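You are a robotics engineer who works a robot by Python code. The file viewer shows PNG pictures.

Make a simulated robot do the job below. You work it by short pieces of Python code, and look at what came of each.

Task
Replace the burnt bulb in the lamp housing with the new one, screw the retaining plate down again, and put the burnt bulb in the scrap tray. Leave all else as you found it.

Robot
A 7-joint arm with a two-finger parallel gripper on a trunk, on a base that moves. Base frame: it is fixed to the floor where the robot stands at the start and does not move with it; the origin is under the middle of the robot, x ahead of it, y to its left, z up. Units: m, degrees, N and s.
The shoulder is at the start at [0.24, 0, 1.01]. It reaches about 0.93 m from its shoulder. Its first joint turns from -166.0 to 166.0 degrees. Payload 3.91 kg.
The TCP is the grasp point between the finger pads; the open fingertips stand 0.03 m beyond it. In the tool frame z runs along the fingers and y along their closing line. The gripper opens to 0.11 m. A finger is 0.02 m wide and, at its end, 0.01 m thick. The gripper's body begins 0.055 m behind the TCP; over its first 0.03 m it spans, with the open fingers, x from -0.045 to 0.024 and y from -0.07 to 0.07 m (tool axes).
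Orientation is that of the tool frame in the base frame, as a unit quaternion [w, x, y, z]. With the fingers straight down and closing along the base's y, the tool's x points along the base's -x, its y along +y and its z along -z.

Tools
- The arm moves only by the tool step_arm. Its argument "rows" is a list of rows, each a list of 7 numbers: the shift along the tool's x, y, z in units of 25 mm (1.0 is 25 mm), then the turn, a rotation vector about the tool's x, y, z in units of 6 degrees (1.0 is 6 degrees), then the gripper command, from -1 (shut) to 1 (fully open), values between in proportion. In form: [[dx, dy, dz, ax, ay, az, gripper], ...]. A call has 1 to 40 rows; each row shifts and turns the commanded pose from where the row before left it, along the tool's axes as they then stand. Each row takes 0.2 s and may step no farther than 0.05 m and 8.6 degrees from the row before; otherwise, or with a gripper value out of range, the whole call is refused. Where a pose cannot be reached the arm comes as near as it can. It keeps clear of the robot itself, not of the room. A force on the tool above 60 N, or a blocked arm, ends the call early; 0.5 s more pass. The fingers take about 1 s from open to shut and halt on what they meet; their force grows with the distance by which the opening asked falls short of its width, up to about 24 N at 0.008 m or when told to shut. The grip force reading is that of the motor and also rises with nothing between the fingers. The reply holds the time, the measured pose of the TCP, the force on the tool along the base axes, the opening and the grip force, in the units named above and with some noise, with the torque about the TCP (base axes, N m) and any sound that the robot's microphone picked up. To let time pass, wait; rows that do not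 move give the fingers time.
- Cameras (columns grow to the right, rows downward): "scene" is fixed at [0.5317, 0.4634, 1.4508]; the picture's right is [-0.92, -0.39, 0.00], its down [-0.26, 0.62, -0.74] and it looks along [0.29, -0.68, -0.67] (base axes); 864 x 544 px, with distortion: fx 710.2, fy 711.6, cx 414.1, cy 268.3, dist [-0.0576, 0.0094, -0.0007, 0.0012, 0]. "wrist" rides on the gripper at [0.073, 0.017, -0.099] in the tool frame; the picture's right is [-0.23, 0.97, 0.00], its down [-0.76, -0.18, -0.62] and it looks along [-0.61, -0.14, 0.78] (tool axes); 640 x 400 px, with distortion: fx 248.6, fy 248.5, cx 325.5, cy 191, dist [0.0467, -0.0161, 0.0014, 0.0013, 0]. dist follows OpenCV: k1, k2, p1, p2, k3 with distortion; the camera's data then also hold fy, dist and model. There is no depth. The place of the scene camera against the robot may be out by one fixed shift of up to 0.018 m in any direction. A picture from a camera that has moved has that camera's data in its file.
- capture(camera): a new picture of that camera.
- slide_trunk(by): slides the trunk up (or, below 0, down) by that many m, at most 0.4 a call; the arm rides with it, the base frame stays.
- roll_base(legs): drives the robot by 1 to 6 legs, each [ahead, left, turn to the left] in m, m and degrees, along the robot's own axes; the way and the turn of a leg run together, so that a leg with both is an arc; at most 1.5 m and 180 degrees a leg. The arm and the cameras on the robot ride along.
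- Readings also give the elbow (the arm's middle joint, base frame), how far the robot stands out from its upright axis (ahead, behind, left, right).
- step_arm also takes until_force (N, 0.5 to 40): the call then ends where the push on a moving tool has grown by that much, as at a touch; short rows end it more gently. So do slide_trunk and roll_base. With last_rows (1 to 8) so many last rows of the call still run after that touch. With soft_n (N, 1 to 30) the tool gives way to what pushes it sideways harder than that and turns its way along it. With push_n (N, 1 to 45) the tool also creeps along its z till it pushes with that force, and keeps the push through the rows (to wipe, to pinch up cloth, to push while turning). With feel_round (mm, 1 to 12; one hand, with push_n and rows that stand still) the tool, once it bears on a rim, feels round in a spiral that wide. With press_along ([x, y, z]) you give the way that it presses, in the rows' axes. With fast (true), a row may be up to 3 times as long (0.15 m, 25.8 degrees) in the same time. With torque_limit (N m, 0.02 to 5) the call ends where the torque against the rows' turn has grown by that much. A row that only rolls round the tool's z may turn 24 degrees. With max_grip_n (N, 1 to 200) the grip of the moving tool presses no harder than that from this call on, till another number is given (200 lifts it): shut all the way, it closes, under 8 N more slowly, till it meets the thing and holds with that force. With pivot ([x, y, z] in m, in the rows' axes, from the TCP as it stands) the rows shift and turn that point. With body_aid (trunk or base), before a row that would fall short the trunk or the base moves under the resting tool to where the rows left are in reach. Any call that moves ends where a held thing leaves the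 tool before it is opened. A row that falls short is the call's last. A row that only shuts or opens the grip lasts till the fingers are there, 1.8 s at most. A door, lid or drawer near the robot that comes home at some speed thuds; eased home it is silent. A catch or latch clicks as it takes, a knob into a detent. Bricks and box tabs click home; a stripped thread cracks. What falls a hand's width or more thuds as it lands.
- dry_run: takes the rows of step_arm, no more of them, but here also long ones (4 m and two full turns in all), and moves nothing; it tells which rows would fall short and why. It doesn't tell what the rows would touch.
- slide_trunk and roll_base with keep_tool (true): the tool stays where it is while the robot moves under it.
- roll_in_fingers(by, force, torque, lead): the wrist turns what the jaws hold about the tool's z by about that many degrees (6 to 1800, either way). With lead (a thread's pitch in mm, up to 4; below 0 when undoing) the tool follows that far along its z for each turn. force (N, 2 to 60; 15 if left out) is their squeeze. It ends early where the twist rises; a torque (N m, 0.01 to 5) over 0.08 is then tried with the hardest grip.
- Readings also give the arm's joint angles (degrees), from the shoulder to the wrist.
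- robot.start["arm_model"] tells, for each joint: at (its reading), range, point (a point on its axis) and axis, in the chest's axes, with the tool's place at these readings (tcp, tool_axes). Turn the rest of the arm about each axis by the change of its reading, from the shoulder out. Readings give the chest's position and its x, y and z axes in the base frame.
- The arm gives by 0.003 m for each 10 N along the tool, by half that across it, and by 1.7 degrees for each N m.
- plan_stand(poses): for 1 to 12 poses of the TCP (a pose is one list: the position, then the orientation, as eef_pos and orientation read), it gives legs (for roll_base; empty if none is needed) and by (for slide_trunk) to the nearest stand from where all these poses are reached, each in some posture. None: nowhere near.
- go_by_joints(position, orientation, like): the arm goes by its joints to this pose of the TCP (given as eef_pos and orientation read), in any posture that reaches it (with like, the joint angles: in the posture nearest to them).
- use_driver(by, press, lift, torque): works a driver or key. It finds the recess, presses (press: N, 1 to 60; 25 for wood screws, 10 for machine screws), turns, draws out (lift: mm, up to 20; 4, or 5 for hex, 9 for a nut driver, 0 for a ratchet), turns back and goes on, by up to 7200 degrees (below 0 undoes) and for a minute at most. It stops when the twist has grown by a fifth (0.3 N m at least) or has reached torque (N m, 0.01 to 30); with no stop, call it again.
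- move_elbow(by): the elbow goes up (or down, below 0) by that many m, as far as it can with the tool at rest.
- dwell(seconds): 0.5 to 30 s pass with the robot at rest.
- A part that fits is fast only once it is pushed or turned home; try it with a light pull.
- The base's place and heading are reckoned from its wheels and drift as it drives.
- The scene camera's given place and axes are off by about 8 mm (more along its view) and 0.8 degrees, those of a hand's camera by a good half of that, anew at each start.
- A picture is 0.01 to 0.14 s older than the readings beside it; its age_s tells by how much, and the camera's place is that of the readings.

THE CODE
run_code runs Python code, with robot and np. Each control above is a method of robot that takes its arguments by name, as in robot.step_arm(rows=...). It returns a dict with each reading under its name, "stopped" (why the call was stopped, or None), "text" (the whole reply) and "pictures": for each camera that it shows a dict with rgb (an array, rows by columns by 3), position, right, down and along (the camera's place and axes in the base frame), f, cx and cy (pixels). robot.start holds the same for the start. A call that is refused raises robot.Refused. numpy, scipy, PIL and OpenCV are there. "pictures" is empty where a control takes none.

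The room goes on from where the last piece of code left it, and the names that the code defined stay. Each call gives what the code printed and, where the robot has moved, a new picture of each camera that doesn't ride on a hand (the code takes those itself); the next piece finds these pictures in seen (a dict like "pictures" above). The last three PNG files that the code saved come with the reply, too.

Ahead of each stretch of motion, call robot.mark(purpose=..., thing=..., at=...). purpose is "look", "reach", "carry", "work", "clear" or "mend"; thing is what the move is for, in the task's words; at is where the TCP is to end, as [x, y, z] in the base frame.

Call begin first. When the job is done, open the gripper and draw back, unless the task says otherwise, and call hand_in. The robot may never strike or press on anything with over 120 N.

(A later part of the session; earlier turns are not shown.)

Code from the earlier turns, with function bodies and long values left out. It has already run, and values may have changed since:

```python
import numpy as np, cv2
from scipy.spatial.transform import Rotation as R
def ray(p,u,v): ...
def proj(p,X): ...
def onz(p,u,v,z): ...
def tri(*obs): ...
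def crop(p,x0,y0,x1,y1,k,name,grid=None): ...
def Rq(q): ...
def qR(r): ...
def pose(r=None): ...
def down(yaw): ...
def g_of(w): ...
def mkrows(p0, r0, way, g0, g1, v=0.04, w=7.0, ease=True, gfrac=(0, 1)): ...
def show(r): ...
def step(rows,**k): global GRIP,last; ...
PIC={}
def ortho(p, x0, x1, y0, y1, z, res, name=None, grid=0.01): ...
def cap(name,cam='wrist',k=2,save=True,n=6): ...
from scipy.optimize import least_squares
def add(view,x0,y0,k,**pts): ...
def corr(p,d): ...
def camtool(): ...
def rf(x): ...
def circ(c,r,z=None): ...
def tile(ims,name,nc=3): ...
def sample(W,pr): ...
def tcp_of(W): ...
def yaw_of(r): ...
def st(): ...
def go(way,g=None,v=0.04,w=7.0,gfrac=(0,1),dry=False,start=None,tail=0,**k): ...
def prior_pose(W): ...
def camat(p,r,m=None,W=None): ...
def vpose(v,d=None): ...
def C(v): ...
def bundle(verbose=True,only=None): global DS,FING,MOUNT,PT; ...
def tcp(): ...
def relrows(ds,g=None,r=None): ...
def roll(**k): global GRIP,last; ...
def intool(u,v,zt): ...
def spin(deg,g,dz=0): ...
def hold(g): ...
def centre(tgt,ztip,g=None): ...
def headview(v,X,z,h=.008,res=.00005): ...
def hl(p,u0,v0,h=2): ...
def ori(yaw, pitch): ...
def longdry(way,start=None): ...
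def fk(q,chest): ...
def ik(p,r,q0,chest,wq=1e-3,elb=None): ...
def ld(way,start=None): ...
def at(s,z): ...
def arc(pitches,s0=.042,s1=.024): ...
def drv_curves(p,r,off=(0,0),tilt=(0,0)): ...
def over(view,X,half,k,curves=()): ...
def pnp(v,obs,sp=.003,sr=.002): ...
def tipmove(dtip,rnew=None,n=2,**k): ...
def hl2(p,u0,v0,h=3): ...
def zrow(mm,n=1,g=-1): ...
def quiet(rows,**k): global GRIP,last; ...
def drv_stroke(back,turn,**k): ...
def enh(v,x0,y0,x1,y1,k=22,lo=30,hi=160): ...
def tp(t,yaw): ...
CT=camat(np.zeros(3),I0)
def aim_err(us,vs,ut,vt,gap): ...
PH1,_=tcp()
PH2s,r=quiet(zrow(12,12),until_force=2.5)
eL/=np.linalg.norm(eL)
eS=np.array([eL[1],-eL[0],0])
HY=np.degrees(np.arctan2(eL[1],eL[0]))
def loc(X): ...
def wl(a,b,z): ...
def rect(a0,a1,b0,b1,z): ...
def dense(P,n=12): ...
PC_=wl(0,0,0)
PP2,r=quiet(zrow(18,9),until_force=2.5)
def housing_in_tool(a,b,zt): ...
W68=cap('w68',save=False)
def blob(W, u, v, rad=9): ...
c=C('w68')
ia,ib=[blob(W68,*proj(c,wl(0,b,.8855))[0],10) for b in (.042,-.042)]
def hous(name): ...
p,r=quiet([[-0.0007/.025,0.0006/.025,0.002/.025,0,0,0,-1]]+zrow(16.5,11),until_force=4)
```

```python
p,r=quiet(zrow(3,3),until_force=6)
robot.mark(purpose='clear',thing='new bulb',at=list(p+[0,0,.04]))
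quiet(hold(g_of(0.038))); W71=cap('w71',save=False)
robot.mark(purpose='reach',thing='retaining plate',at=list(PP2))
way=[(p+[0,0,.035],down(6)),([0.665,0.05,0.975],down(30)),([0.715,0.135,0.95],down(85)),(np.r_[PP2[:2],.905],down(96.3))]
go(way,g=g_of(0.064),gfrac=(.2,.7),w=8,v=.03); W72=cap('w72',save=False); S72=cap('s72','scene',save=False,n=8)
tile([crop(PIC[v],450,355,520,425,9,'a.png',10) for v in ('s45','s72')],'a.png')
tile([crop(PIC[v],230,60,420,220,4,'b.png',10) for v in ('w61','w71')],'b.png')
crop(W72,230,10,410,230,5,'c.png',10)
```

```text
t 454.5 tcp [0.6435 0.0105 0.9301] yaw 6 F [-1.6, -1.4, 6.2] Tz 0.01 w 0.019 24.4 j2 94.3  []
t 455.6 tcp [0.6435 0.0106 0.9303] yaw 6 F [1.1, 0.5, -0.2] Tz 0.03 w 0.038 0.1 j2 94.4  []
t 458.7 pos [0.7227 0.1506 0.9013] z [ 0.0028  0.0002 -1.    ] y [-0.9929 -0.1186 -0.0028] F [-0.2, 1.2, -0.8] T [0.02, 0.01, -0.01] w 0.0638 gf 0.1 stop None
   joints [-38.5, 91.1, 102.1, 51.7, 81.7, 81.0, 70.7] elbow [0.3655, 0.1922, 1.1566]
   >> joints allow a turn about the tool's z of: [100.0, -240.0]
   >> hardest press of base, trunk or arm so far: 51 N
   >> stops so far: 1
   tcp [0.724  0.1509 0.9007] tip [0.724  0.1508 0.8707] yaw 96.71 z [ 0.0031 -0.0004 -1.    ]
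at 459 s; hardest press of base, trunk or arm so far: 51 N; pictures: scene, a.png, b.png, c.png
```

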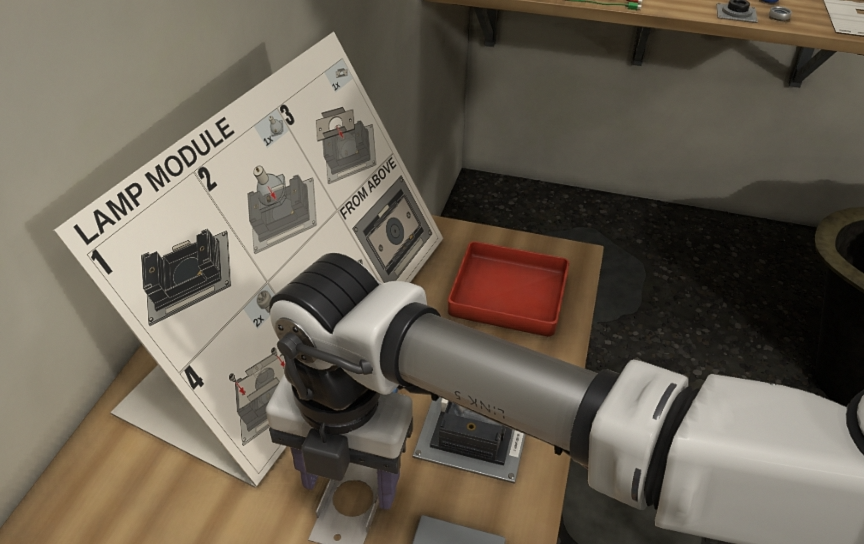

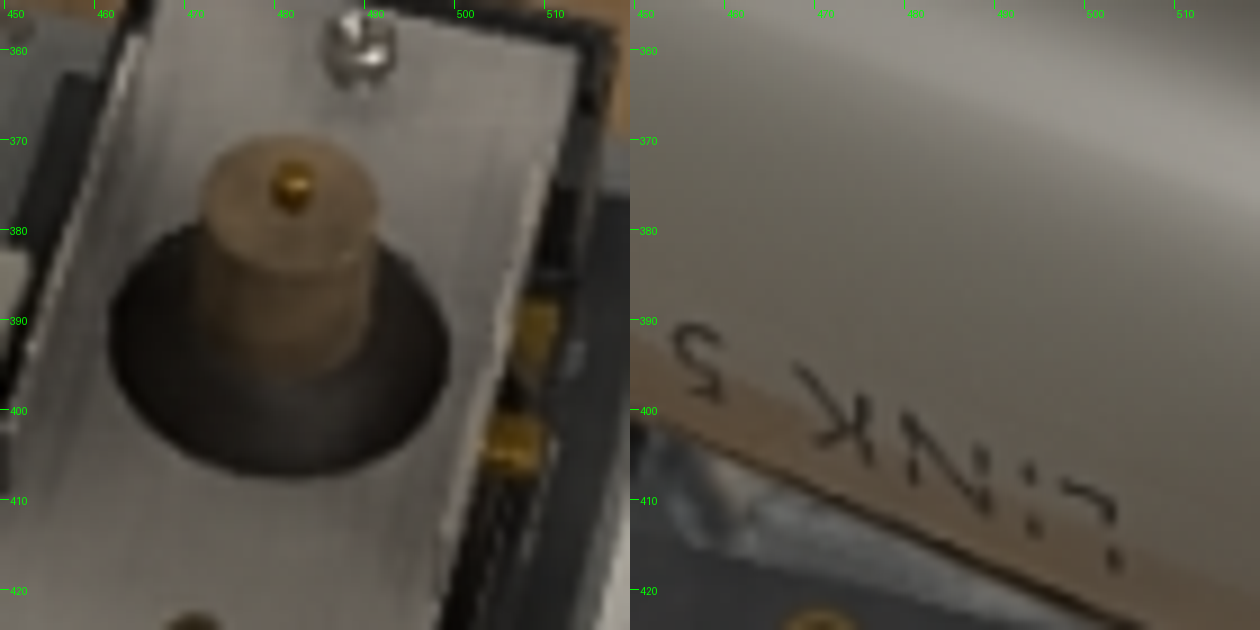

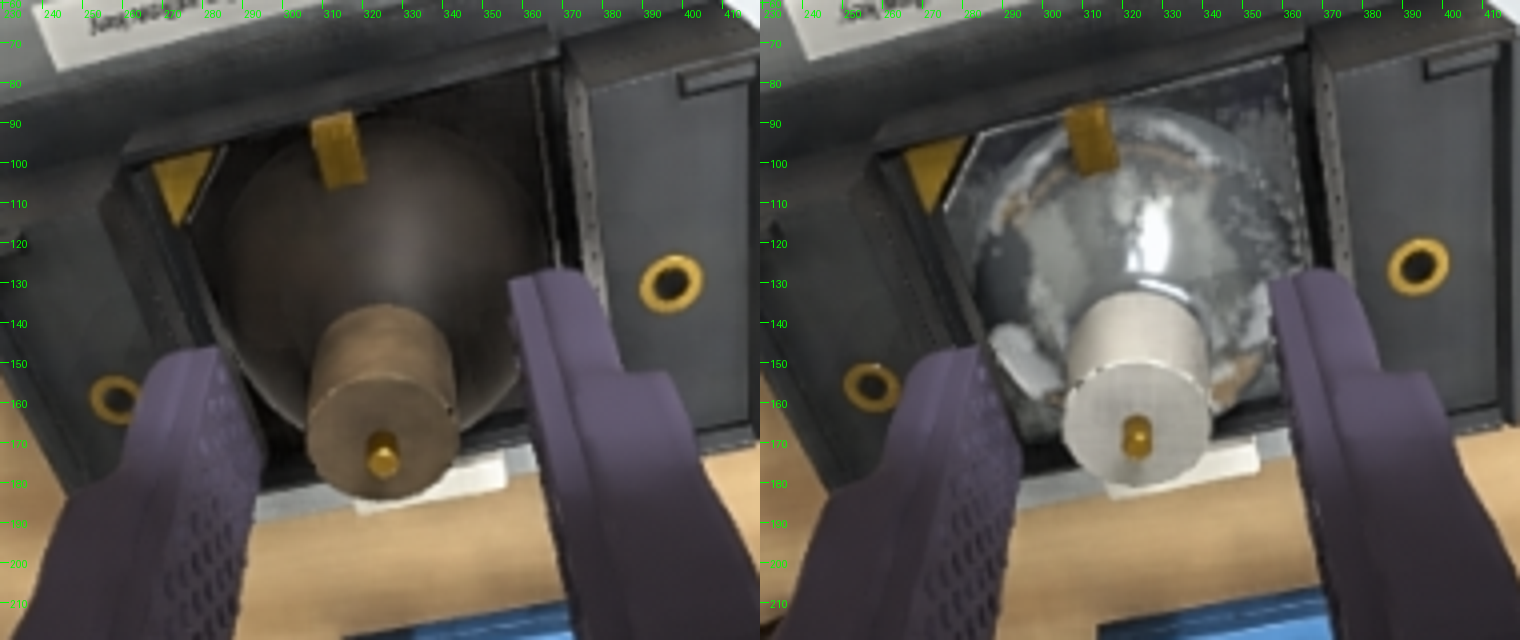

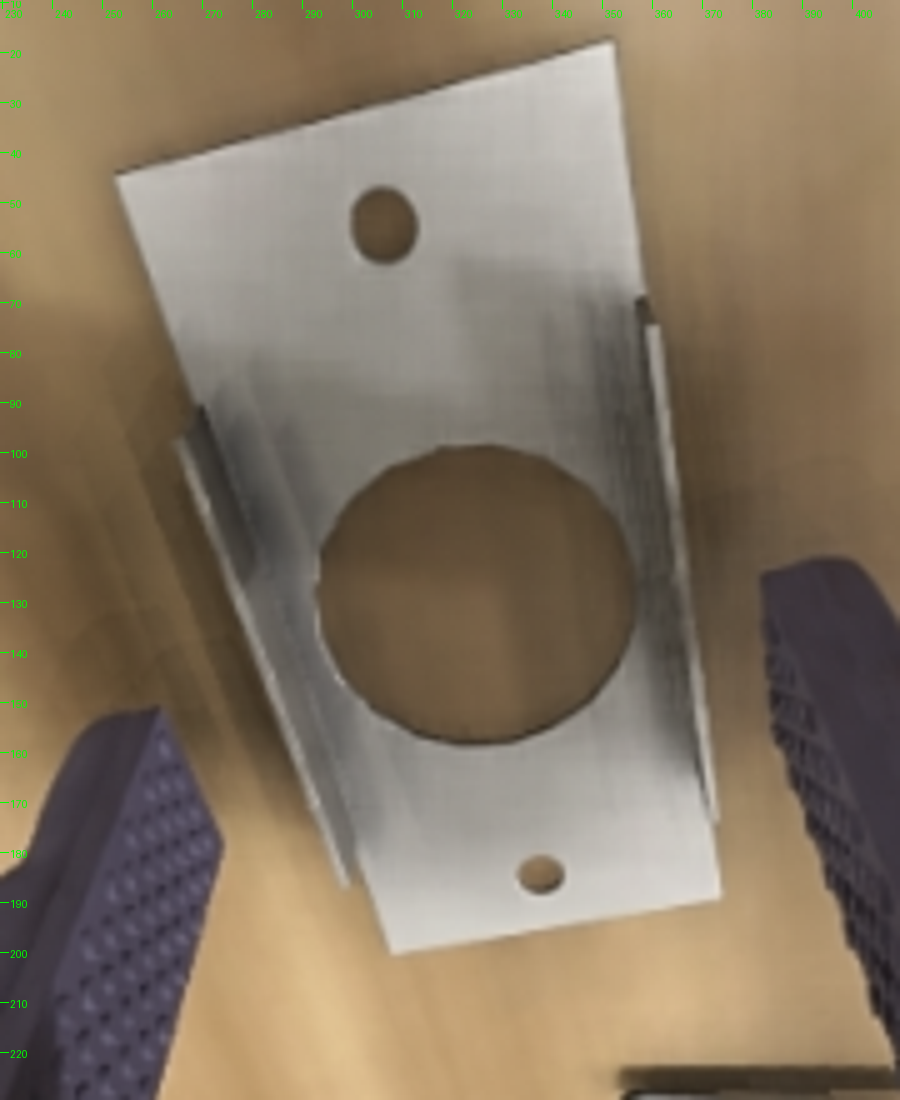

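```python
p,r=tcp(); a,b=intool(306.3,54.3,p[2]-.8522),intool(337.7,184.3,p[2]-.8522); e=(a+b)/2; print(e,np.linalg.norm(a-b),np.degrees(np.arctan2((a-b)[1],(a-b)[0])))
X=p+r.apply(e)
go([(np.r_[X[:2],.8835],down(96.3))],v=.009,until_force=4)
quiet(hold(-1)); p,r=st(); W73=cap('w73',save=False)
robot.mark(purpose='carry',thing='retaining plate, onto the housing',at=[PC_[0],PC_[1],0.919])
way=[(p+[0,0,.03],r),([0.715,0.135,0.955],down(HY)),([0.665,0.045,0.968],down(HY)),(PC_+[0,0,.962],down(HY)),(PC_+[0,0,.955],down(HY))]
go(way,v=.03); W74=cap('w74',save=False); S74=cap('s74','scene',save=False,n=8)
crop(W74,220,0,410,230,5,'a.png',10); crop(S74,420,330,540,470,8,'b.png',10)
```

```text
[0.0045 0.0016 0.0485] 0.08342204830642193 0.7436352846637717
t 459.8 pos [0.7227 0.145  0.8837] z [ 0.0056  0.0003 -1.    ] y [-0.9942 -0.1073 -0.0056] F [-0.5, -0.6, -0.8] T [0.03, -0.01, -0.02] w 0.0638 gf 0.1 stop None
   joints [-38.1, 89.9, 102.7, 52.1, 82.4, 79.7, 70.4] elbow [0.3691, 0.1953, 1.1481]
   >> joints allow a turn about the tool's z of: [100.0, -240.0]
   >> hardest press of base, trunk or arm so far: 51 N
   >> stops so far: 1
   tcp [0.7232 0.1451 0.8846] tip [0.7233 0.1451 0.8546] yaw 96.07 z [ 0.0052  0.0003 -1.    ]
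t 461.0 tcp [0.723  0.1451 0.8838] yaw 96 F [0.1, -0.1, 0.5] Tz -0.03 w 0.0494 24.1 j2 89.7  []
   tcp [0.723  0.1451 0.8838] tip [0.723  0.145  0.8538] yaw 96.01 z [-0.0024 -0.0023 -1.    ]
t 463.2 pos [0.6437 0.011  0.9551] z [ 0.0068  0.0046 -1.    ] y [-0.9942 -0.1073 -0.0073] F [-0.1, 0.2, -0.1] T [-0.02, 0.0, 0.03] w 0.0494 gf 23.7 stop None
   joints [-43.0, 99.0, 99.4, 84.8, 80.4, 81.5, 43.3] elbow [0.3491, 0.2148, 1.2065]
   >> joints allow a turn about the tool's z of: [120.0, -230.0]
   >> hardest press of base, trunk or arm so far: 51 N
   >> stops so far: 1
   tcp [0.6441 0.0111 0.9548] tip [0.6443 0.0113 0.9248] yaw 96.14 z [ 0.0061  0.004  -1.    ]
at 463 s; hardest press of base, trunk or arm so far: 51 N; pictures: scene, a.png, b.png
```

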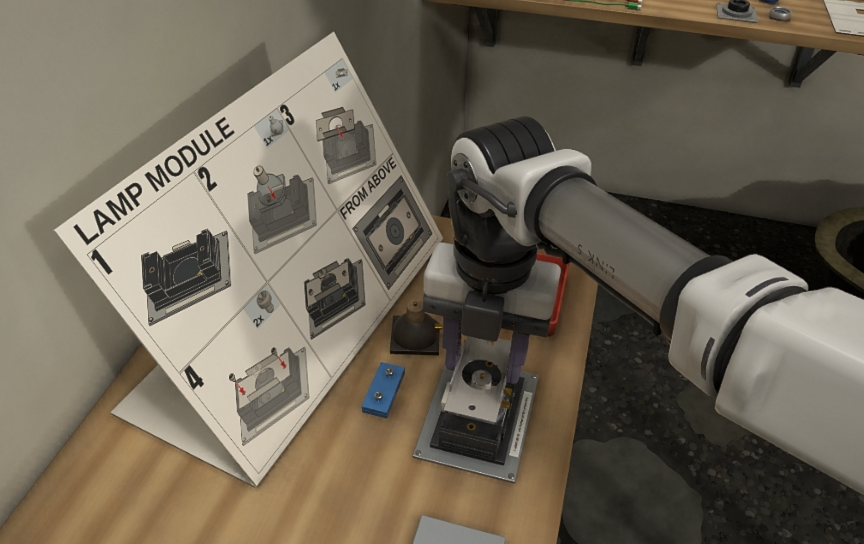

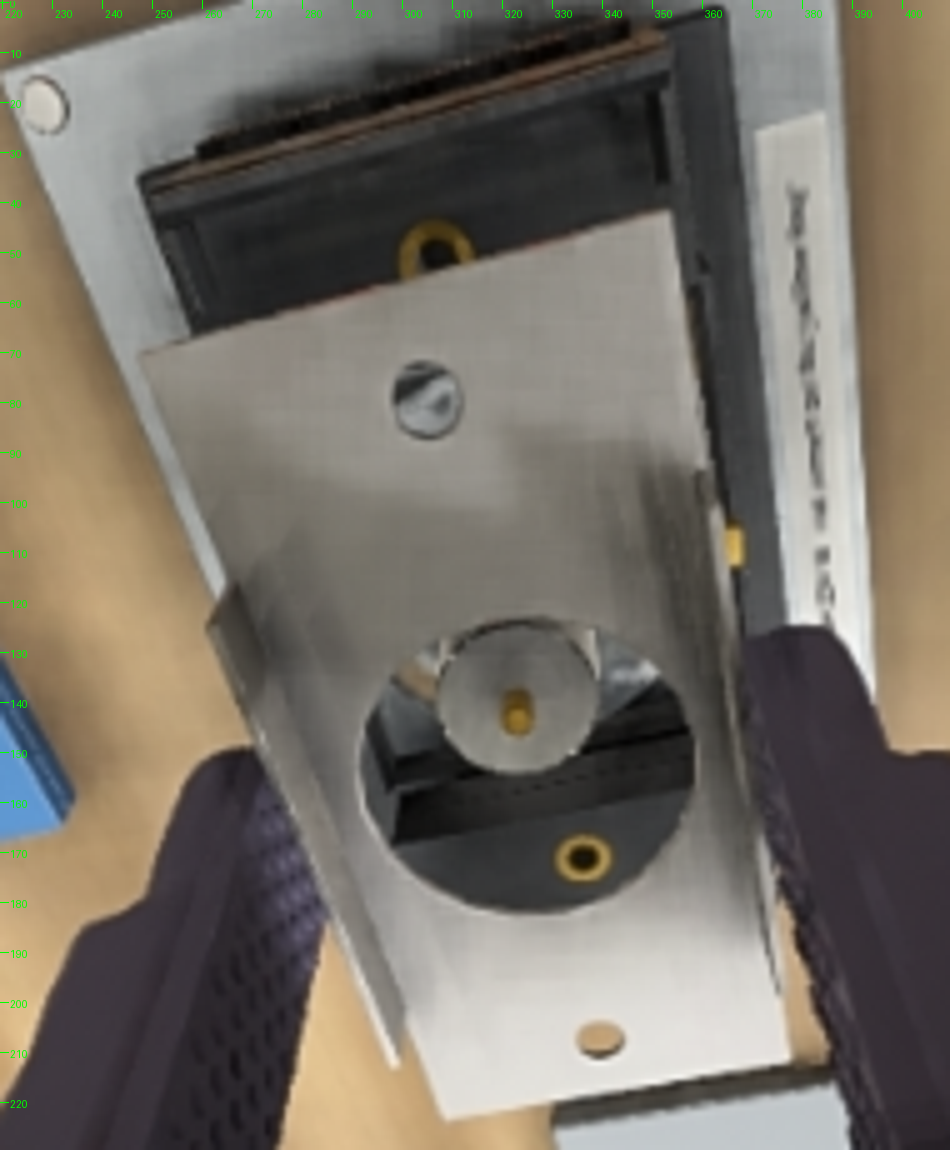

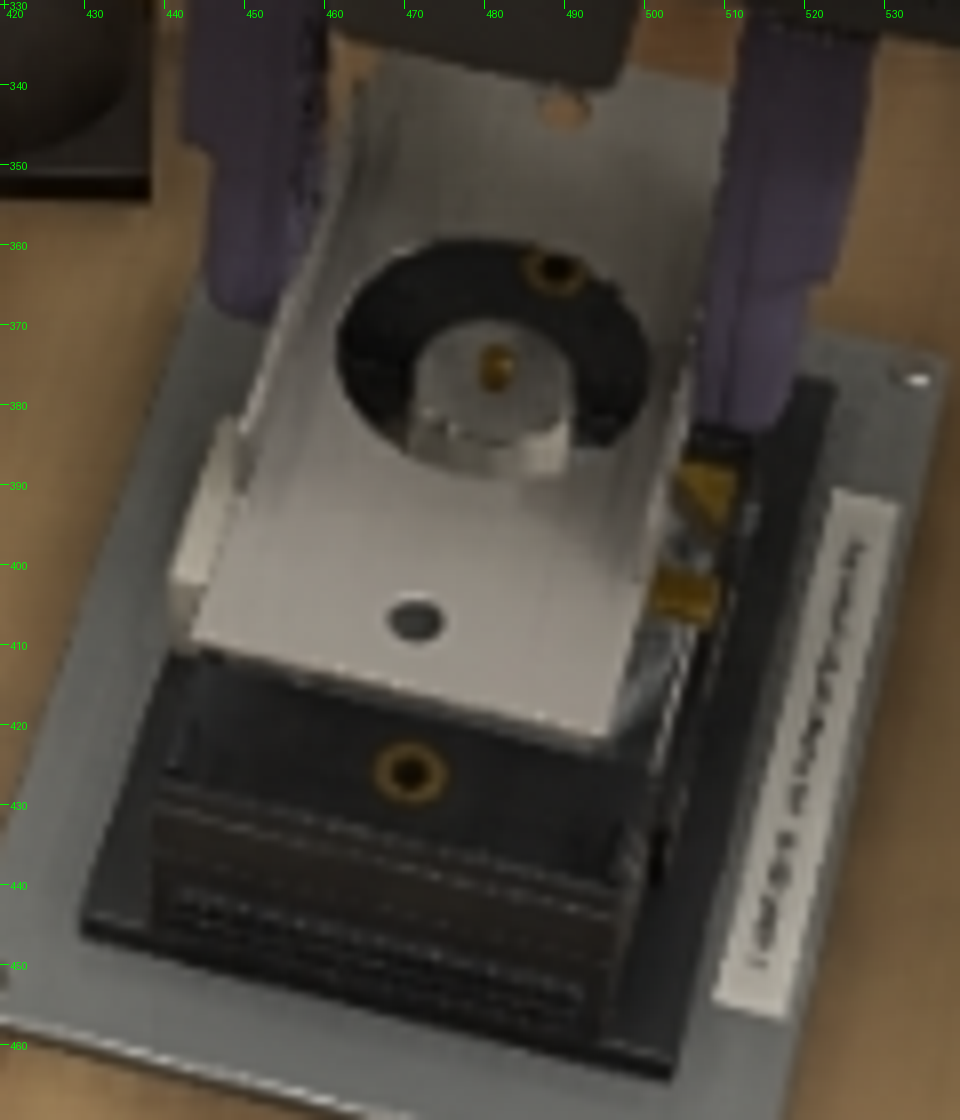

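```python
PLM=np.array([[.052,-.025,0],[.052,.025,0],[-.052,.025,0],[-.052,-.025,0],[.042,0,0],[-.042,0,0]])
uv=np.array([(247.4,70),(353.3,41.3),(377.6,211.3),(308.8,223.3),(305,79.4),(339.5,207.3)])
s=least_squares(lambda x:(proj(CT,R.from_rotvec(x[3:6]).apply(PLM*[1+x[6],1+x[7],1])+x[:3])-uv).ravel().tolist()+[(x[2]-.0317)/.0007*.3,x[6]/.01*.3,x[7]/.01*.3],[0,0,.031,0,0,0,0,0],x_scale=.001)
PLT=s.x; print('plate in tool',PLT[:3],np.degrees(PLT[3:6]),PLT[6:],s.fun.round(1))
p,r=tcp(); a,b=intool(306.7,51.5,p[2]-.8855),intool(336.2,171,p[2]-.8855); e=(a+b)/2; print('housing',e,np.linalg.norm(a-b),np.degrees(np.arctan2((a-b)[1],(a-b)[0])))
c=C('w74'); a,b=onz(c,306.7,51.5,.8855),onz(c,336.2,171,.8855); Hc=(a+b)/2; Hy=np.degrees(np.arctan2((b-a)[1],(b-a)[0])); print(Hc,Hy,np.linalg.norm(a-b))
```

```text
plate in tool [-0.0029  0.0002  0.0326] [ 0.3207 -0.0808  0.0788] [-0.0069 -0.0174] [-0.1  0.   0.1 -0.2  0.   0.1 -0.2  0.   0.   0.2  0.1 -0.1  0.4 -0.2 -0.5]
housing [0.0023 0.0004 0.0693] 0.08396303621810976 0.24955567012566043
[0.6444 0.0092 0.8855] 95.87034380773726 0.08407577967383613
at 463 s; hardest press of base, trunk or arm so far: 51 N; pictures: none, as the robot has not moved
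```

```python
PLc=np.array([-0.0027,0.0002,0.0322]); Rn=down(HY)
T=Hc-Rn.apply(PLc); T[2]=0.9265
go([(np.r_[T[:2],.945],Rn),(T,Rn)],v=.012,until_force=3)
W75=cap('w75',save=False); S75=cap('s75','scene',save=False,n=8)
crop(W75,220,10,410,240,5,'a.png',10); crop(S75,430,335,530,455,10,'b.png',10)
```

```text
t 464.7 pos [0.6455 0.0045 0.9253] z [-0.0056 -0.0003 -1.    ] y [-0.9944 -0.1059  0.0056] F [0.2, 0.2, -0.3] T [0.0, 0.0, 0.02] w 0.0494 gf 23.8 stop None
   joints [-41.6, 96.6, 101.3, 83.7, 81.9, 79.7, 43.0] elbow [0.3542, 0.2123, 1.191]
   >> joints allow a turn about the tool's z of: [130.0, -220.0]
   >> hardest press of base, trunk or arm so far: 51 N
   >> stops so far: 1
   tcp [0.6461 0.0042 0.9257] tip [0.646  0.0042 0.8957] yaw 96.05 z [-0.005  -0.0009 -1.    ]
at 465 s; hardest press of base, trunk or arm so far: 51 N; pictures: scene, a.png, b.png
```

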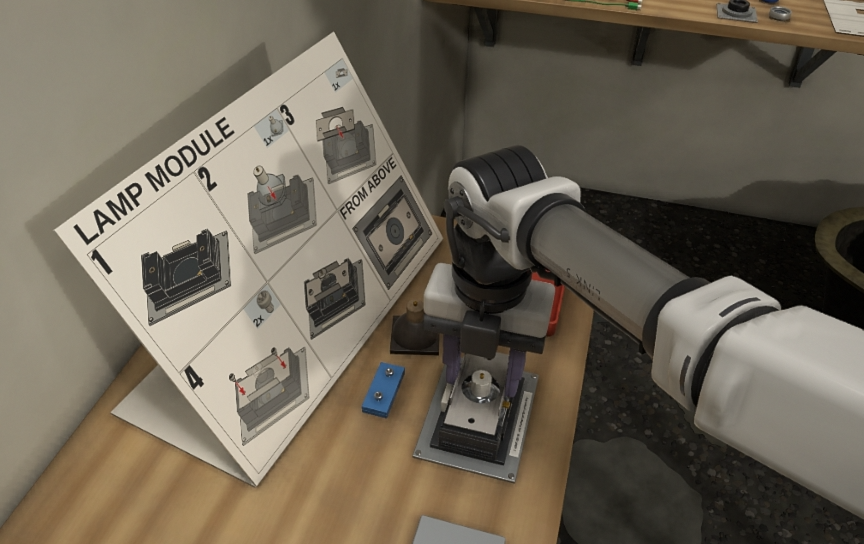

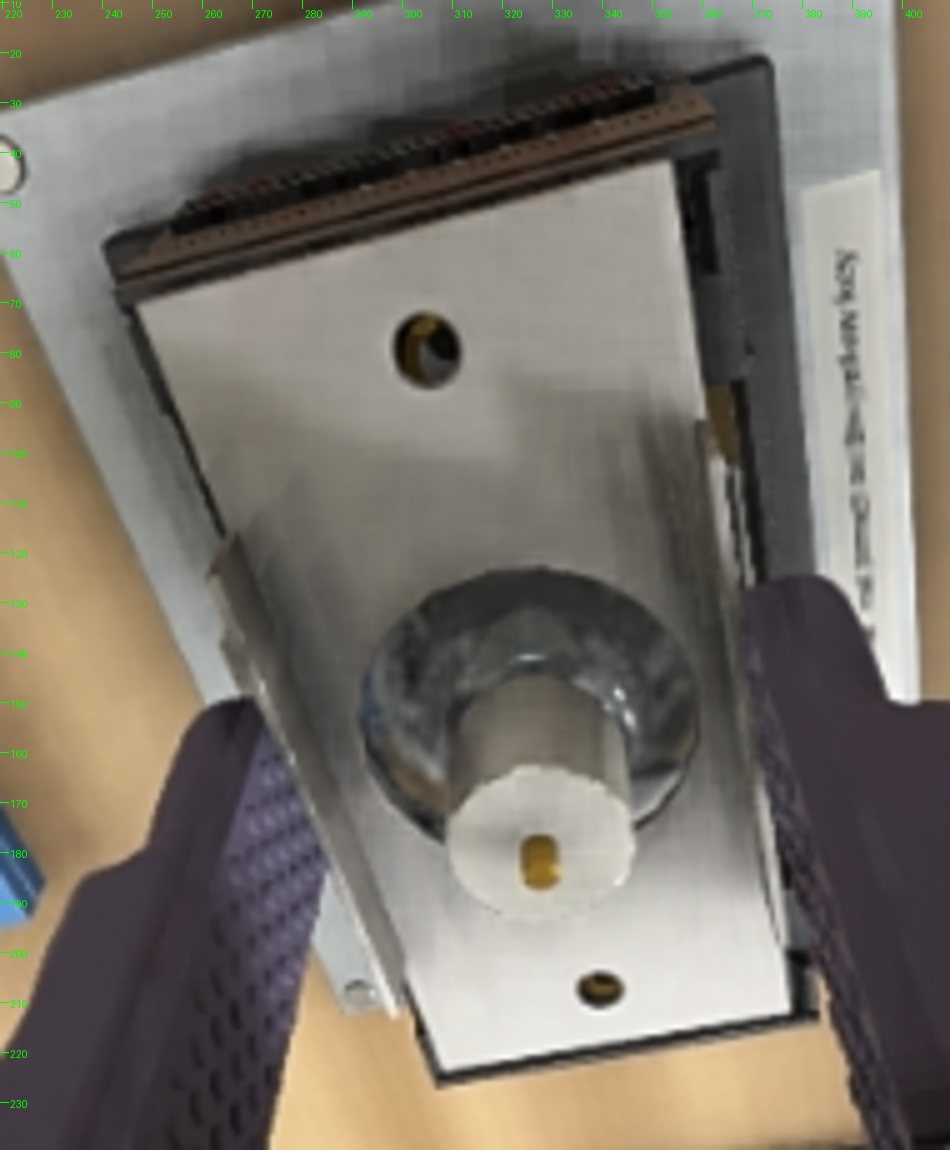

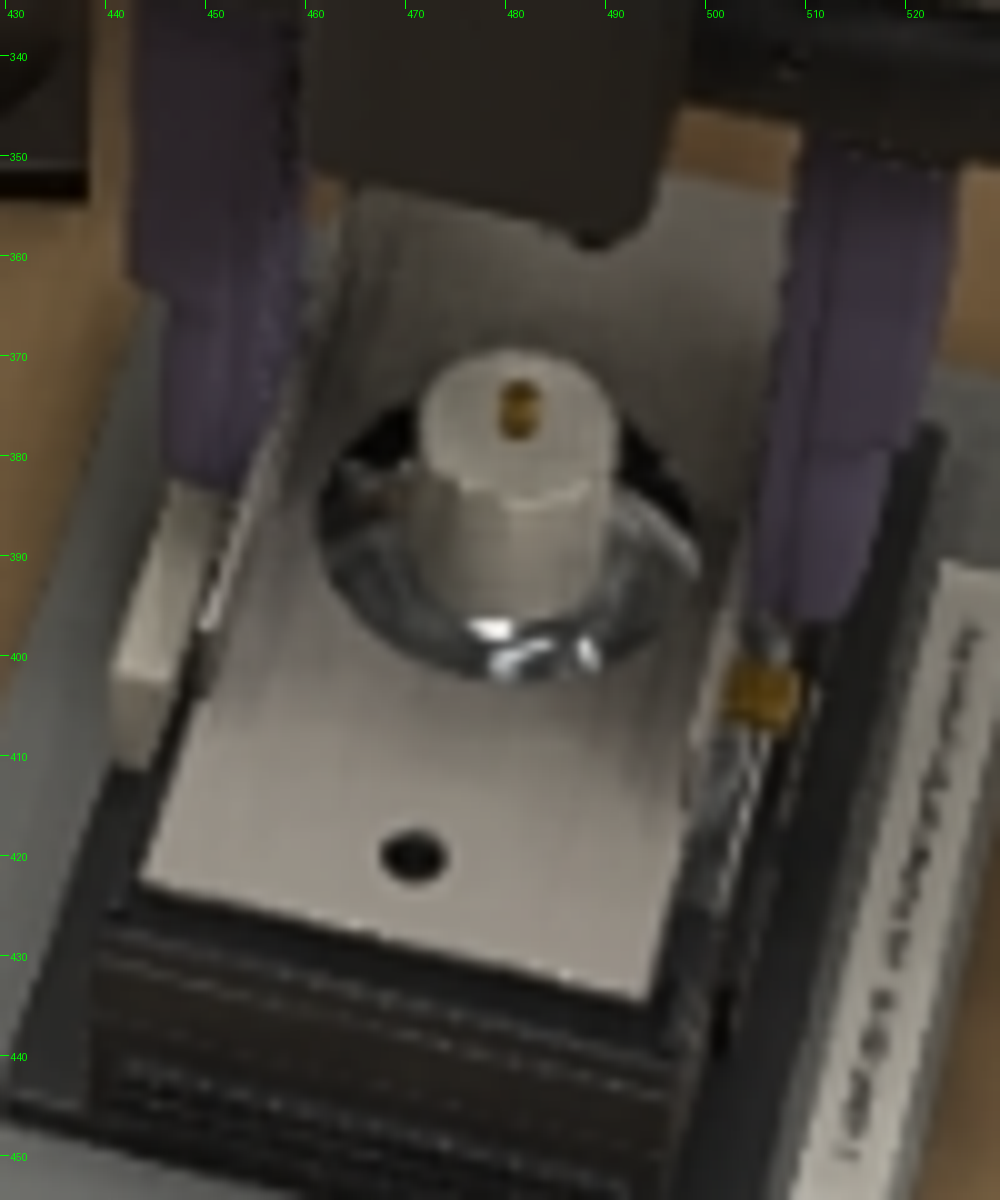

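```python
pnp('w75',[(wl(.028,.055,.89),(307,227)),(wl(-.028,.055,.89),(383.3,213.6)),(wl(.028,-.055,.89),(242.7,66.5)),(wl(-.028,-.055,.89),(362.7,35)),('c2',(291,208.3)),(wl(0,-.042,.8855),(308.3,80.2)),(wl(0,0,.911),(327.7,178.2))])
p,r=vpose('w75'); Pw=p+r.apply(PLT[:3]); print('plate centre, housing frame',loc(Pw),yaw_of(r)-HY)
print('scene hole',loc(onz(C('s75'),470.8,420.1,Pw[2])),'ref',loc(onz(C('s45'),470.9,425.3,.887)))
over('w75',wl(0,0,.887),115,5,[(dense(rect(-.028,.028,-.055,.055,.89)),'lime'),(circ(wl(0,-.042,.8855),.002),'red')]).save('a.png')
```

```text
pnp [-0.001   0.0007 -0.0007  0.0002 -0.      0.0059] res [ 0.  -0.2  0.2  0.4 -0.4  1.2 -0.3  0.1  0.1 -0.   0.2 -0.5  0.2 -1.5]
plate centre, housing frame [ 0.0007 -0.0024  0.8923] 0.2699449543088832
scene hole [0.0007 0.04   0.8923] ref [-0.0002  0.0421  0.887 ]
at 465 s; hardest press of base, trunk or arm so far: 51 N; pictures: a.png
```

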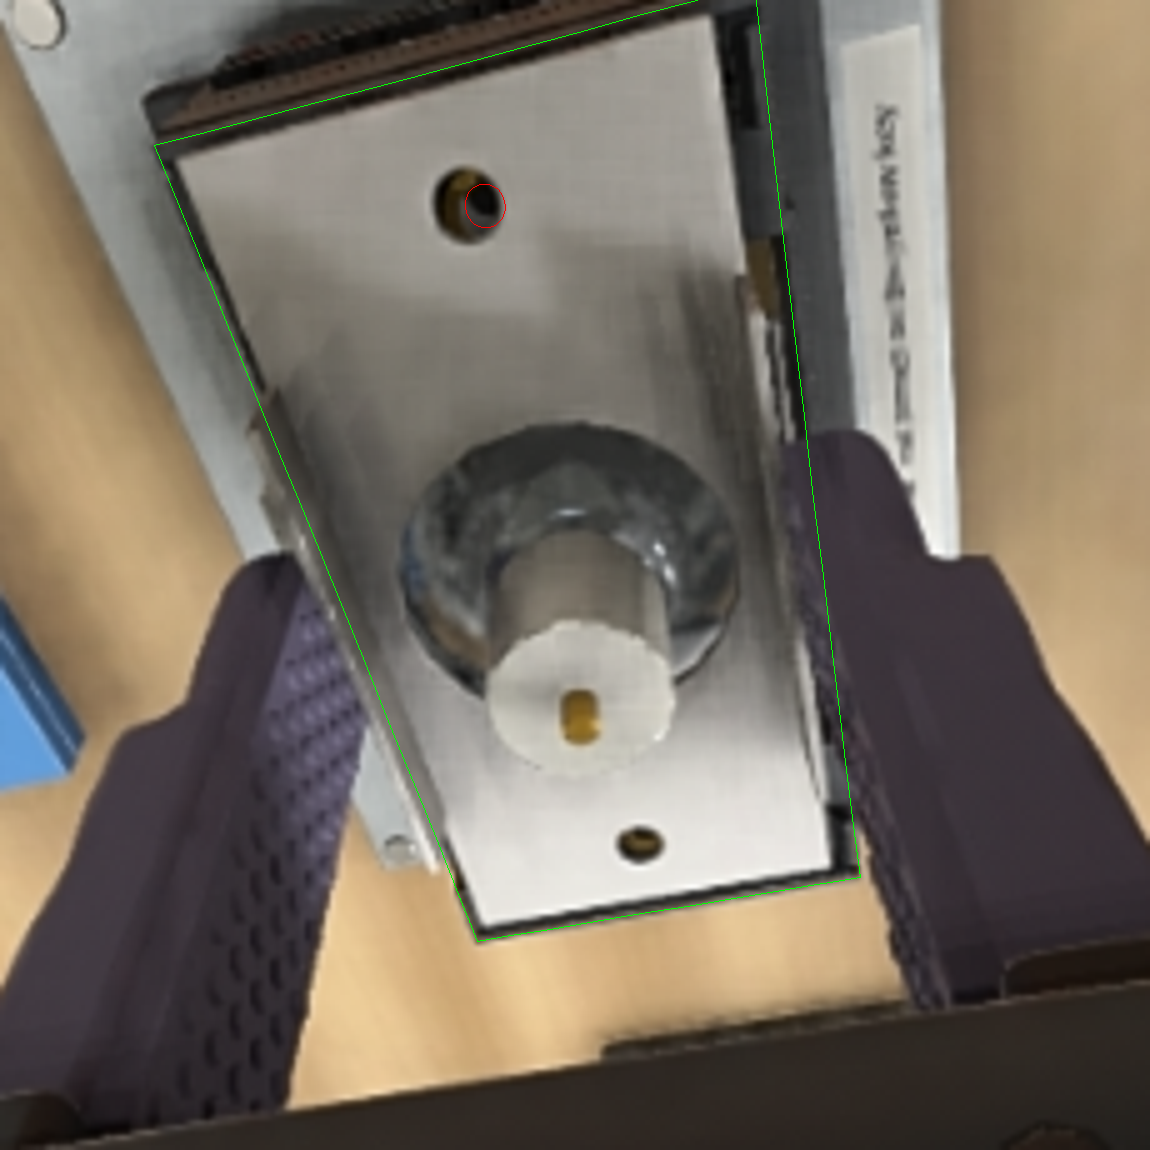

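```python
d=-0.0007*eS+0.0020*eL
rows=relrows([d]); rows[0][5]=0.2/6
p,r=quiet(rows+zrow(8,8),until_force=3)
W76=cap('w76',save=False); S76=cap('s76','scene',save=False,n=8)
tile([crop(PIC[v],220,10,410,240,4,'a.png',10) for v in ('w76','w56')],'a.png'); crop(S76,430,335,530,455,10,'b.png',10)
print('scene hole ref',proj(C('s0'),wl(0,.042,.887)))
```

```text
t 467.1 tcp [0.644  0.0068 0.9199] yaw 96 F [0.9, 0.0, 0.2] Tz -0.04 w 0.0494 23.9 j2 96.3 stopped in row 9: the force on the tool changed by as much a []
scene hole ref [[470.7651 425.2148]]
at 467 s; hardest press of base, trunk or arm so far: 51 N; pictures: scene, a.png, b.png
```

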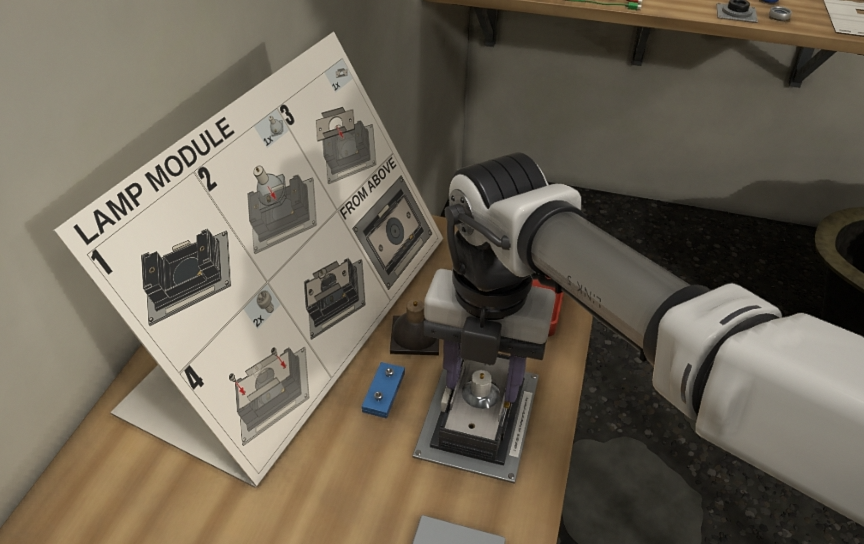

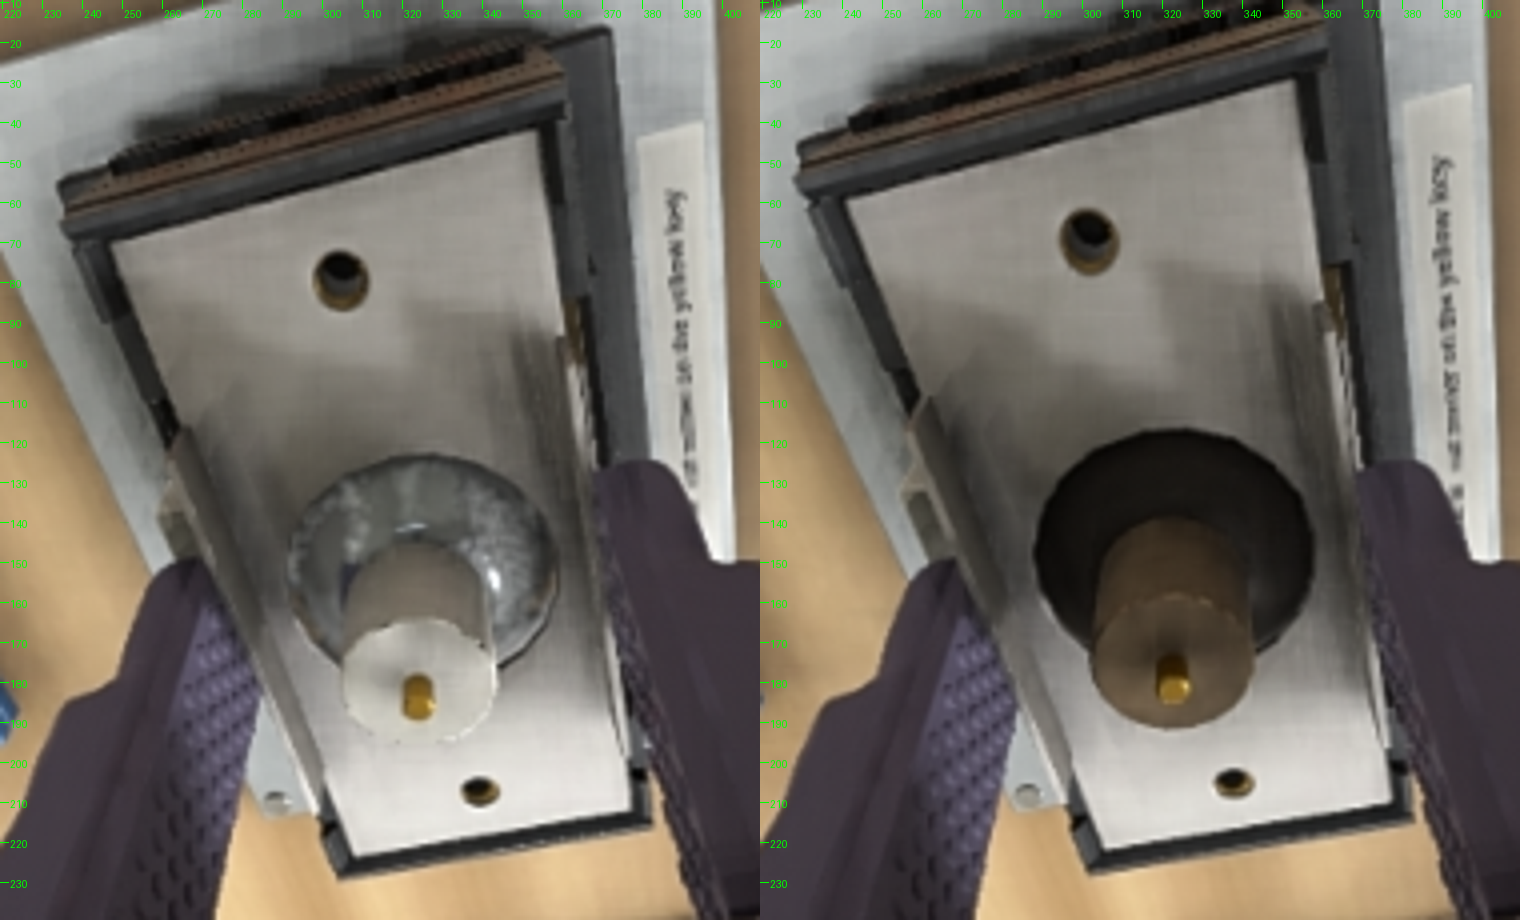

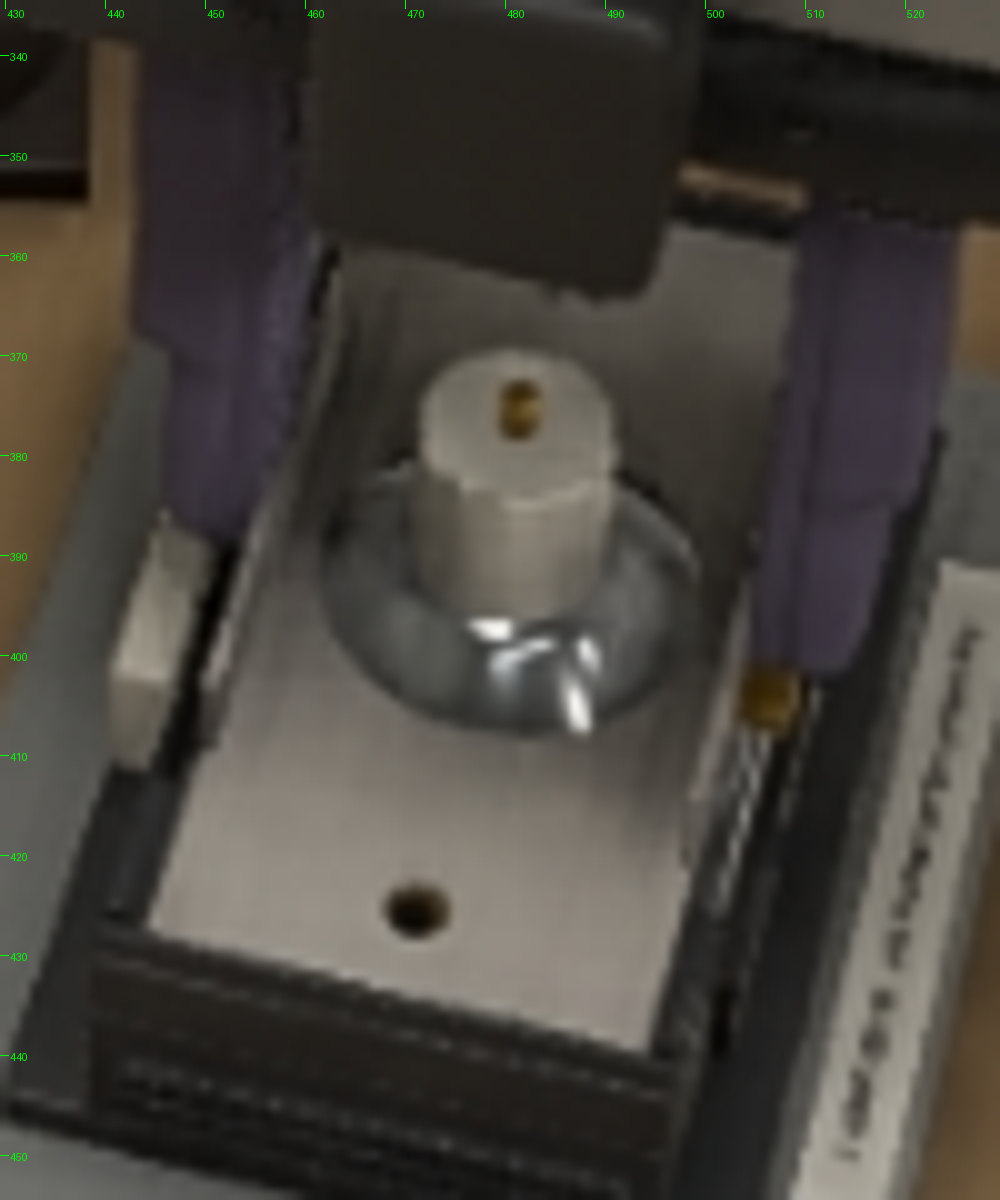

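```python
print(tcp())
```

```text
(array([0.644 , 0.0068, 0.9199]), Rotation.from_matrix(array([[ 0.1061, -0.9943, -0.004 ],
                            [-0.9943, -0.1061, -0.0018],
                            [ 0.0014,  0.0042, -1.    ]])))
at 467 s; hardest press of base, trunk or arm so far: 51 N; pictures: none, as the robot has not moved
```

```python
p,r=tcp()
robot.mark(purpose='clear',thing='retaining plate',at=[float(p[0]),float(p[1]),0.962])
step(hold(g_of(0.062)))
go([(np.array([p[0],p[1],0.962]),r)],v=0.03)
cap('pl_off','wrist',save=True)
print(PH1,PH2s)
robot.mark(purpose='reach',thing='first screw',at=[float(x) for x in PH1])
go([(np.array([0.70,0.024,0.962]),down(104)),(PH1+[-0.006,-0.002,0.04],down(110)),(PH1+[0,0,0.012],down(110))],g=g_of(0.017),v=0.03,gfrac=(0,0.7))
W=cap('s1_pre','wrist',save=False)
crop(W,264,100,384,220,7,'s1_pre_c.png',grid=10)
S=cap('S_a','scene',save=False)
crop(S,380,300,560,480,5,'S_a_c.png',grid=20)
```

```text
t 467.6 pos [0.6435 0.0062 0.9201] z [-0.0042 -0.0016 -1.    ] y [-0.9944 -0.1059  0.0043] F [0.8, 0.2, -0.8] T [0.03, -0.03, -0.01] w 0.0622 gf 0.1 stop None
   joints [-42.0, 96.3, 101.7, 84.1, 82.2, 79.2, 43.1] elbow [0.356, 0.211, 1.1865]
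   >> mean force: [-0.19, -0.26, -0.1]
   >> joints allow a turn about the tool's z of: [120.0, -220.0]
   >> hardest press of base, trunk or arm so far: 51 N
   >> stops so far: 1
t 468.4 pos [0.641  0.0062 0.9623] z [-0.0042 -0.0016 -1.    ] y [-0.9944 -0.1059  0.0043] F [0.3, -0.5, 0.2] T [0.03, 0.0, -0.01] w 0.0622 gf 0.0 stop None
   joints [-42.7, 99.5, 98.9, 84.9, 79.5, 82.2, 43.0] elbow [0.3514, 0.2161, 1.2105]
   >> joints allow a turn about the tool's z of: [130.0, -230.0]
   >> hardest press of base, trunk or arm so far: 51 N
   >> stops so far: 1
   tcp [0.6414 0.0058 0.9619] tip [0.6413 0.0057 0.9319] yaw 96.11 z [-0.0033 -0.0021 -1.    ]
[0.7477 0.0369 0.8944] [0.7487 0.0034 0.8939]
t 470.0 pos [0.7504 0.0386 0.9074] z [-0.0054  0.0062 -1.    ] y [-0.9409 -0.3386  0.003 ] F [-0.2, -0.4, 1.0] T [0.03, 0.0, 0.0] w 0.017 gf 0.0 stop None
   joints [-25.9, 91.2, 102.5, 46.2, 80.7, 82.2, 50.6] elbow [0.4035, 0.1257, 1.1549]
   >> joints allow a turn about the tool's z of: [120.0, -220.0]
   >> hardest press of base, trunk or arm so far: 51 N
   >> stops so far: 1
   tcp [0.7505 0.038  0.9066] tip [0.7503 0.0382 0.8766] yaw 109.75 z [-0.0043  0.0057 -1.    ]
at 470 s; hardest press of base, trunk or arm so far: 51 N; pictures: scene, pl_off.png, s1_pre_c.png, S_a_c.png
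```

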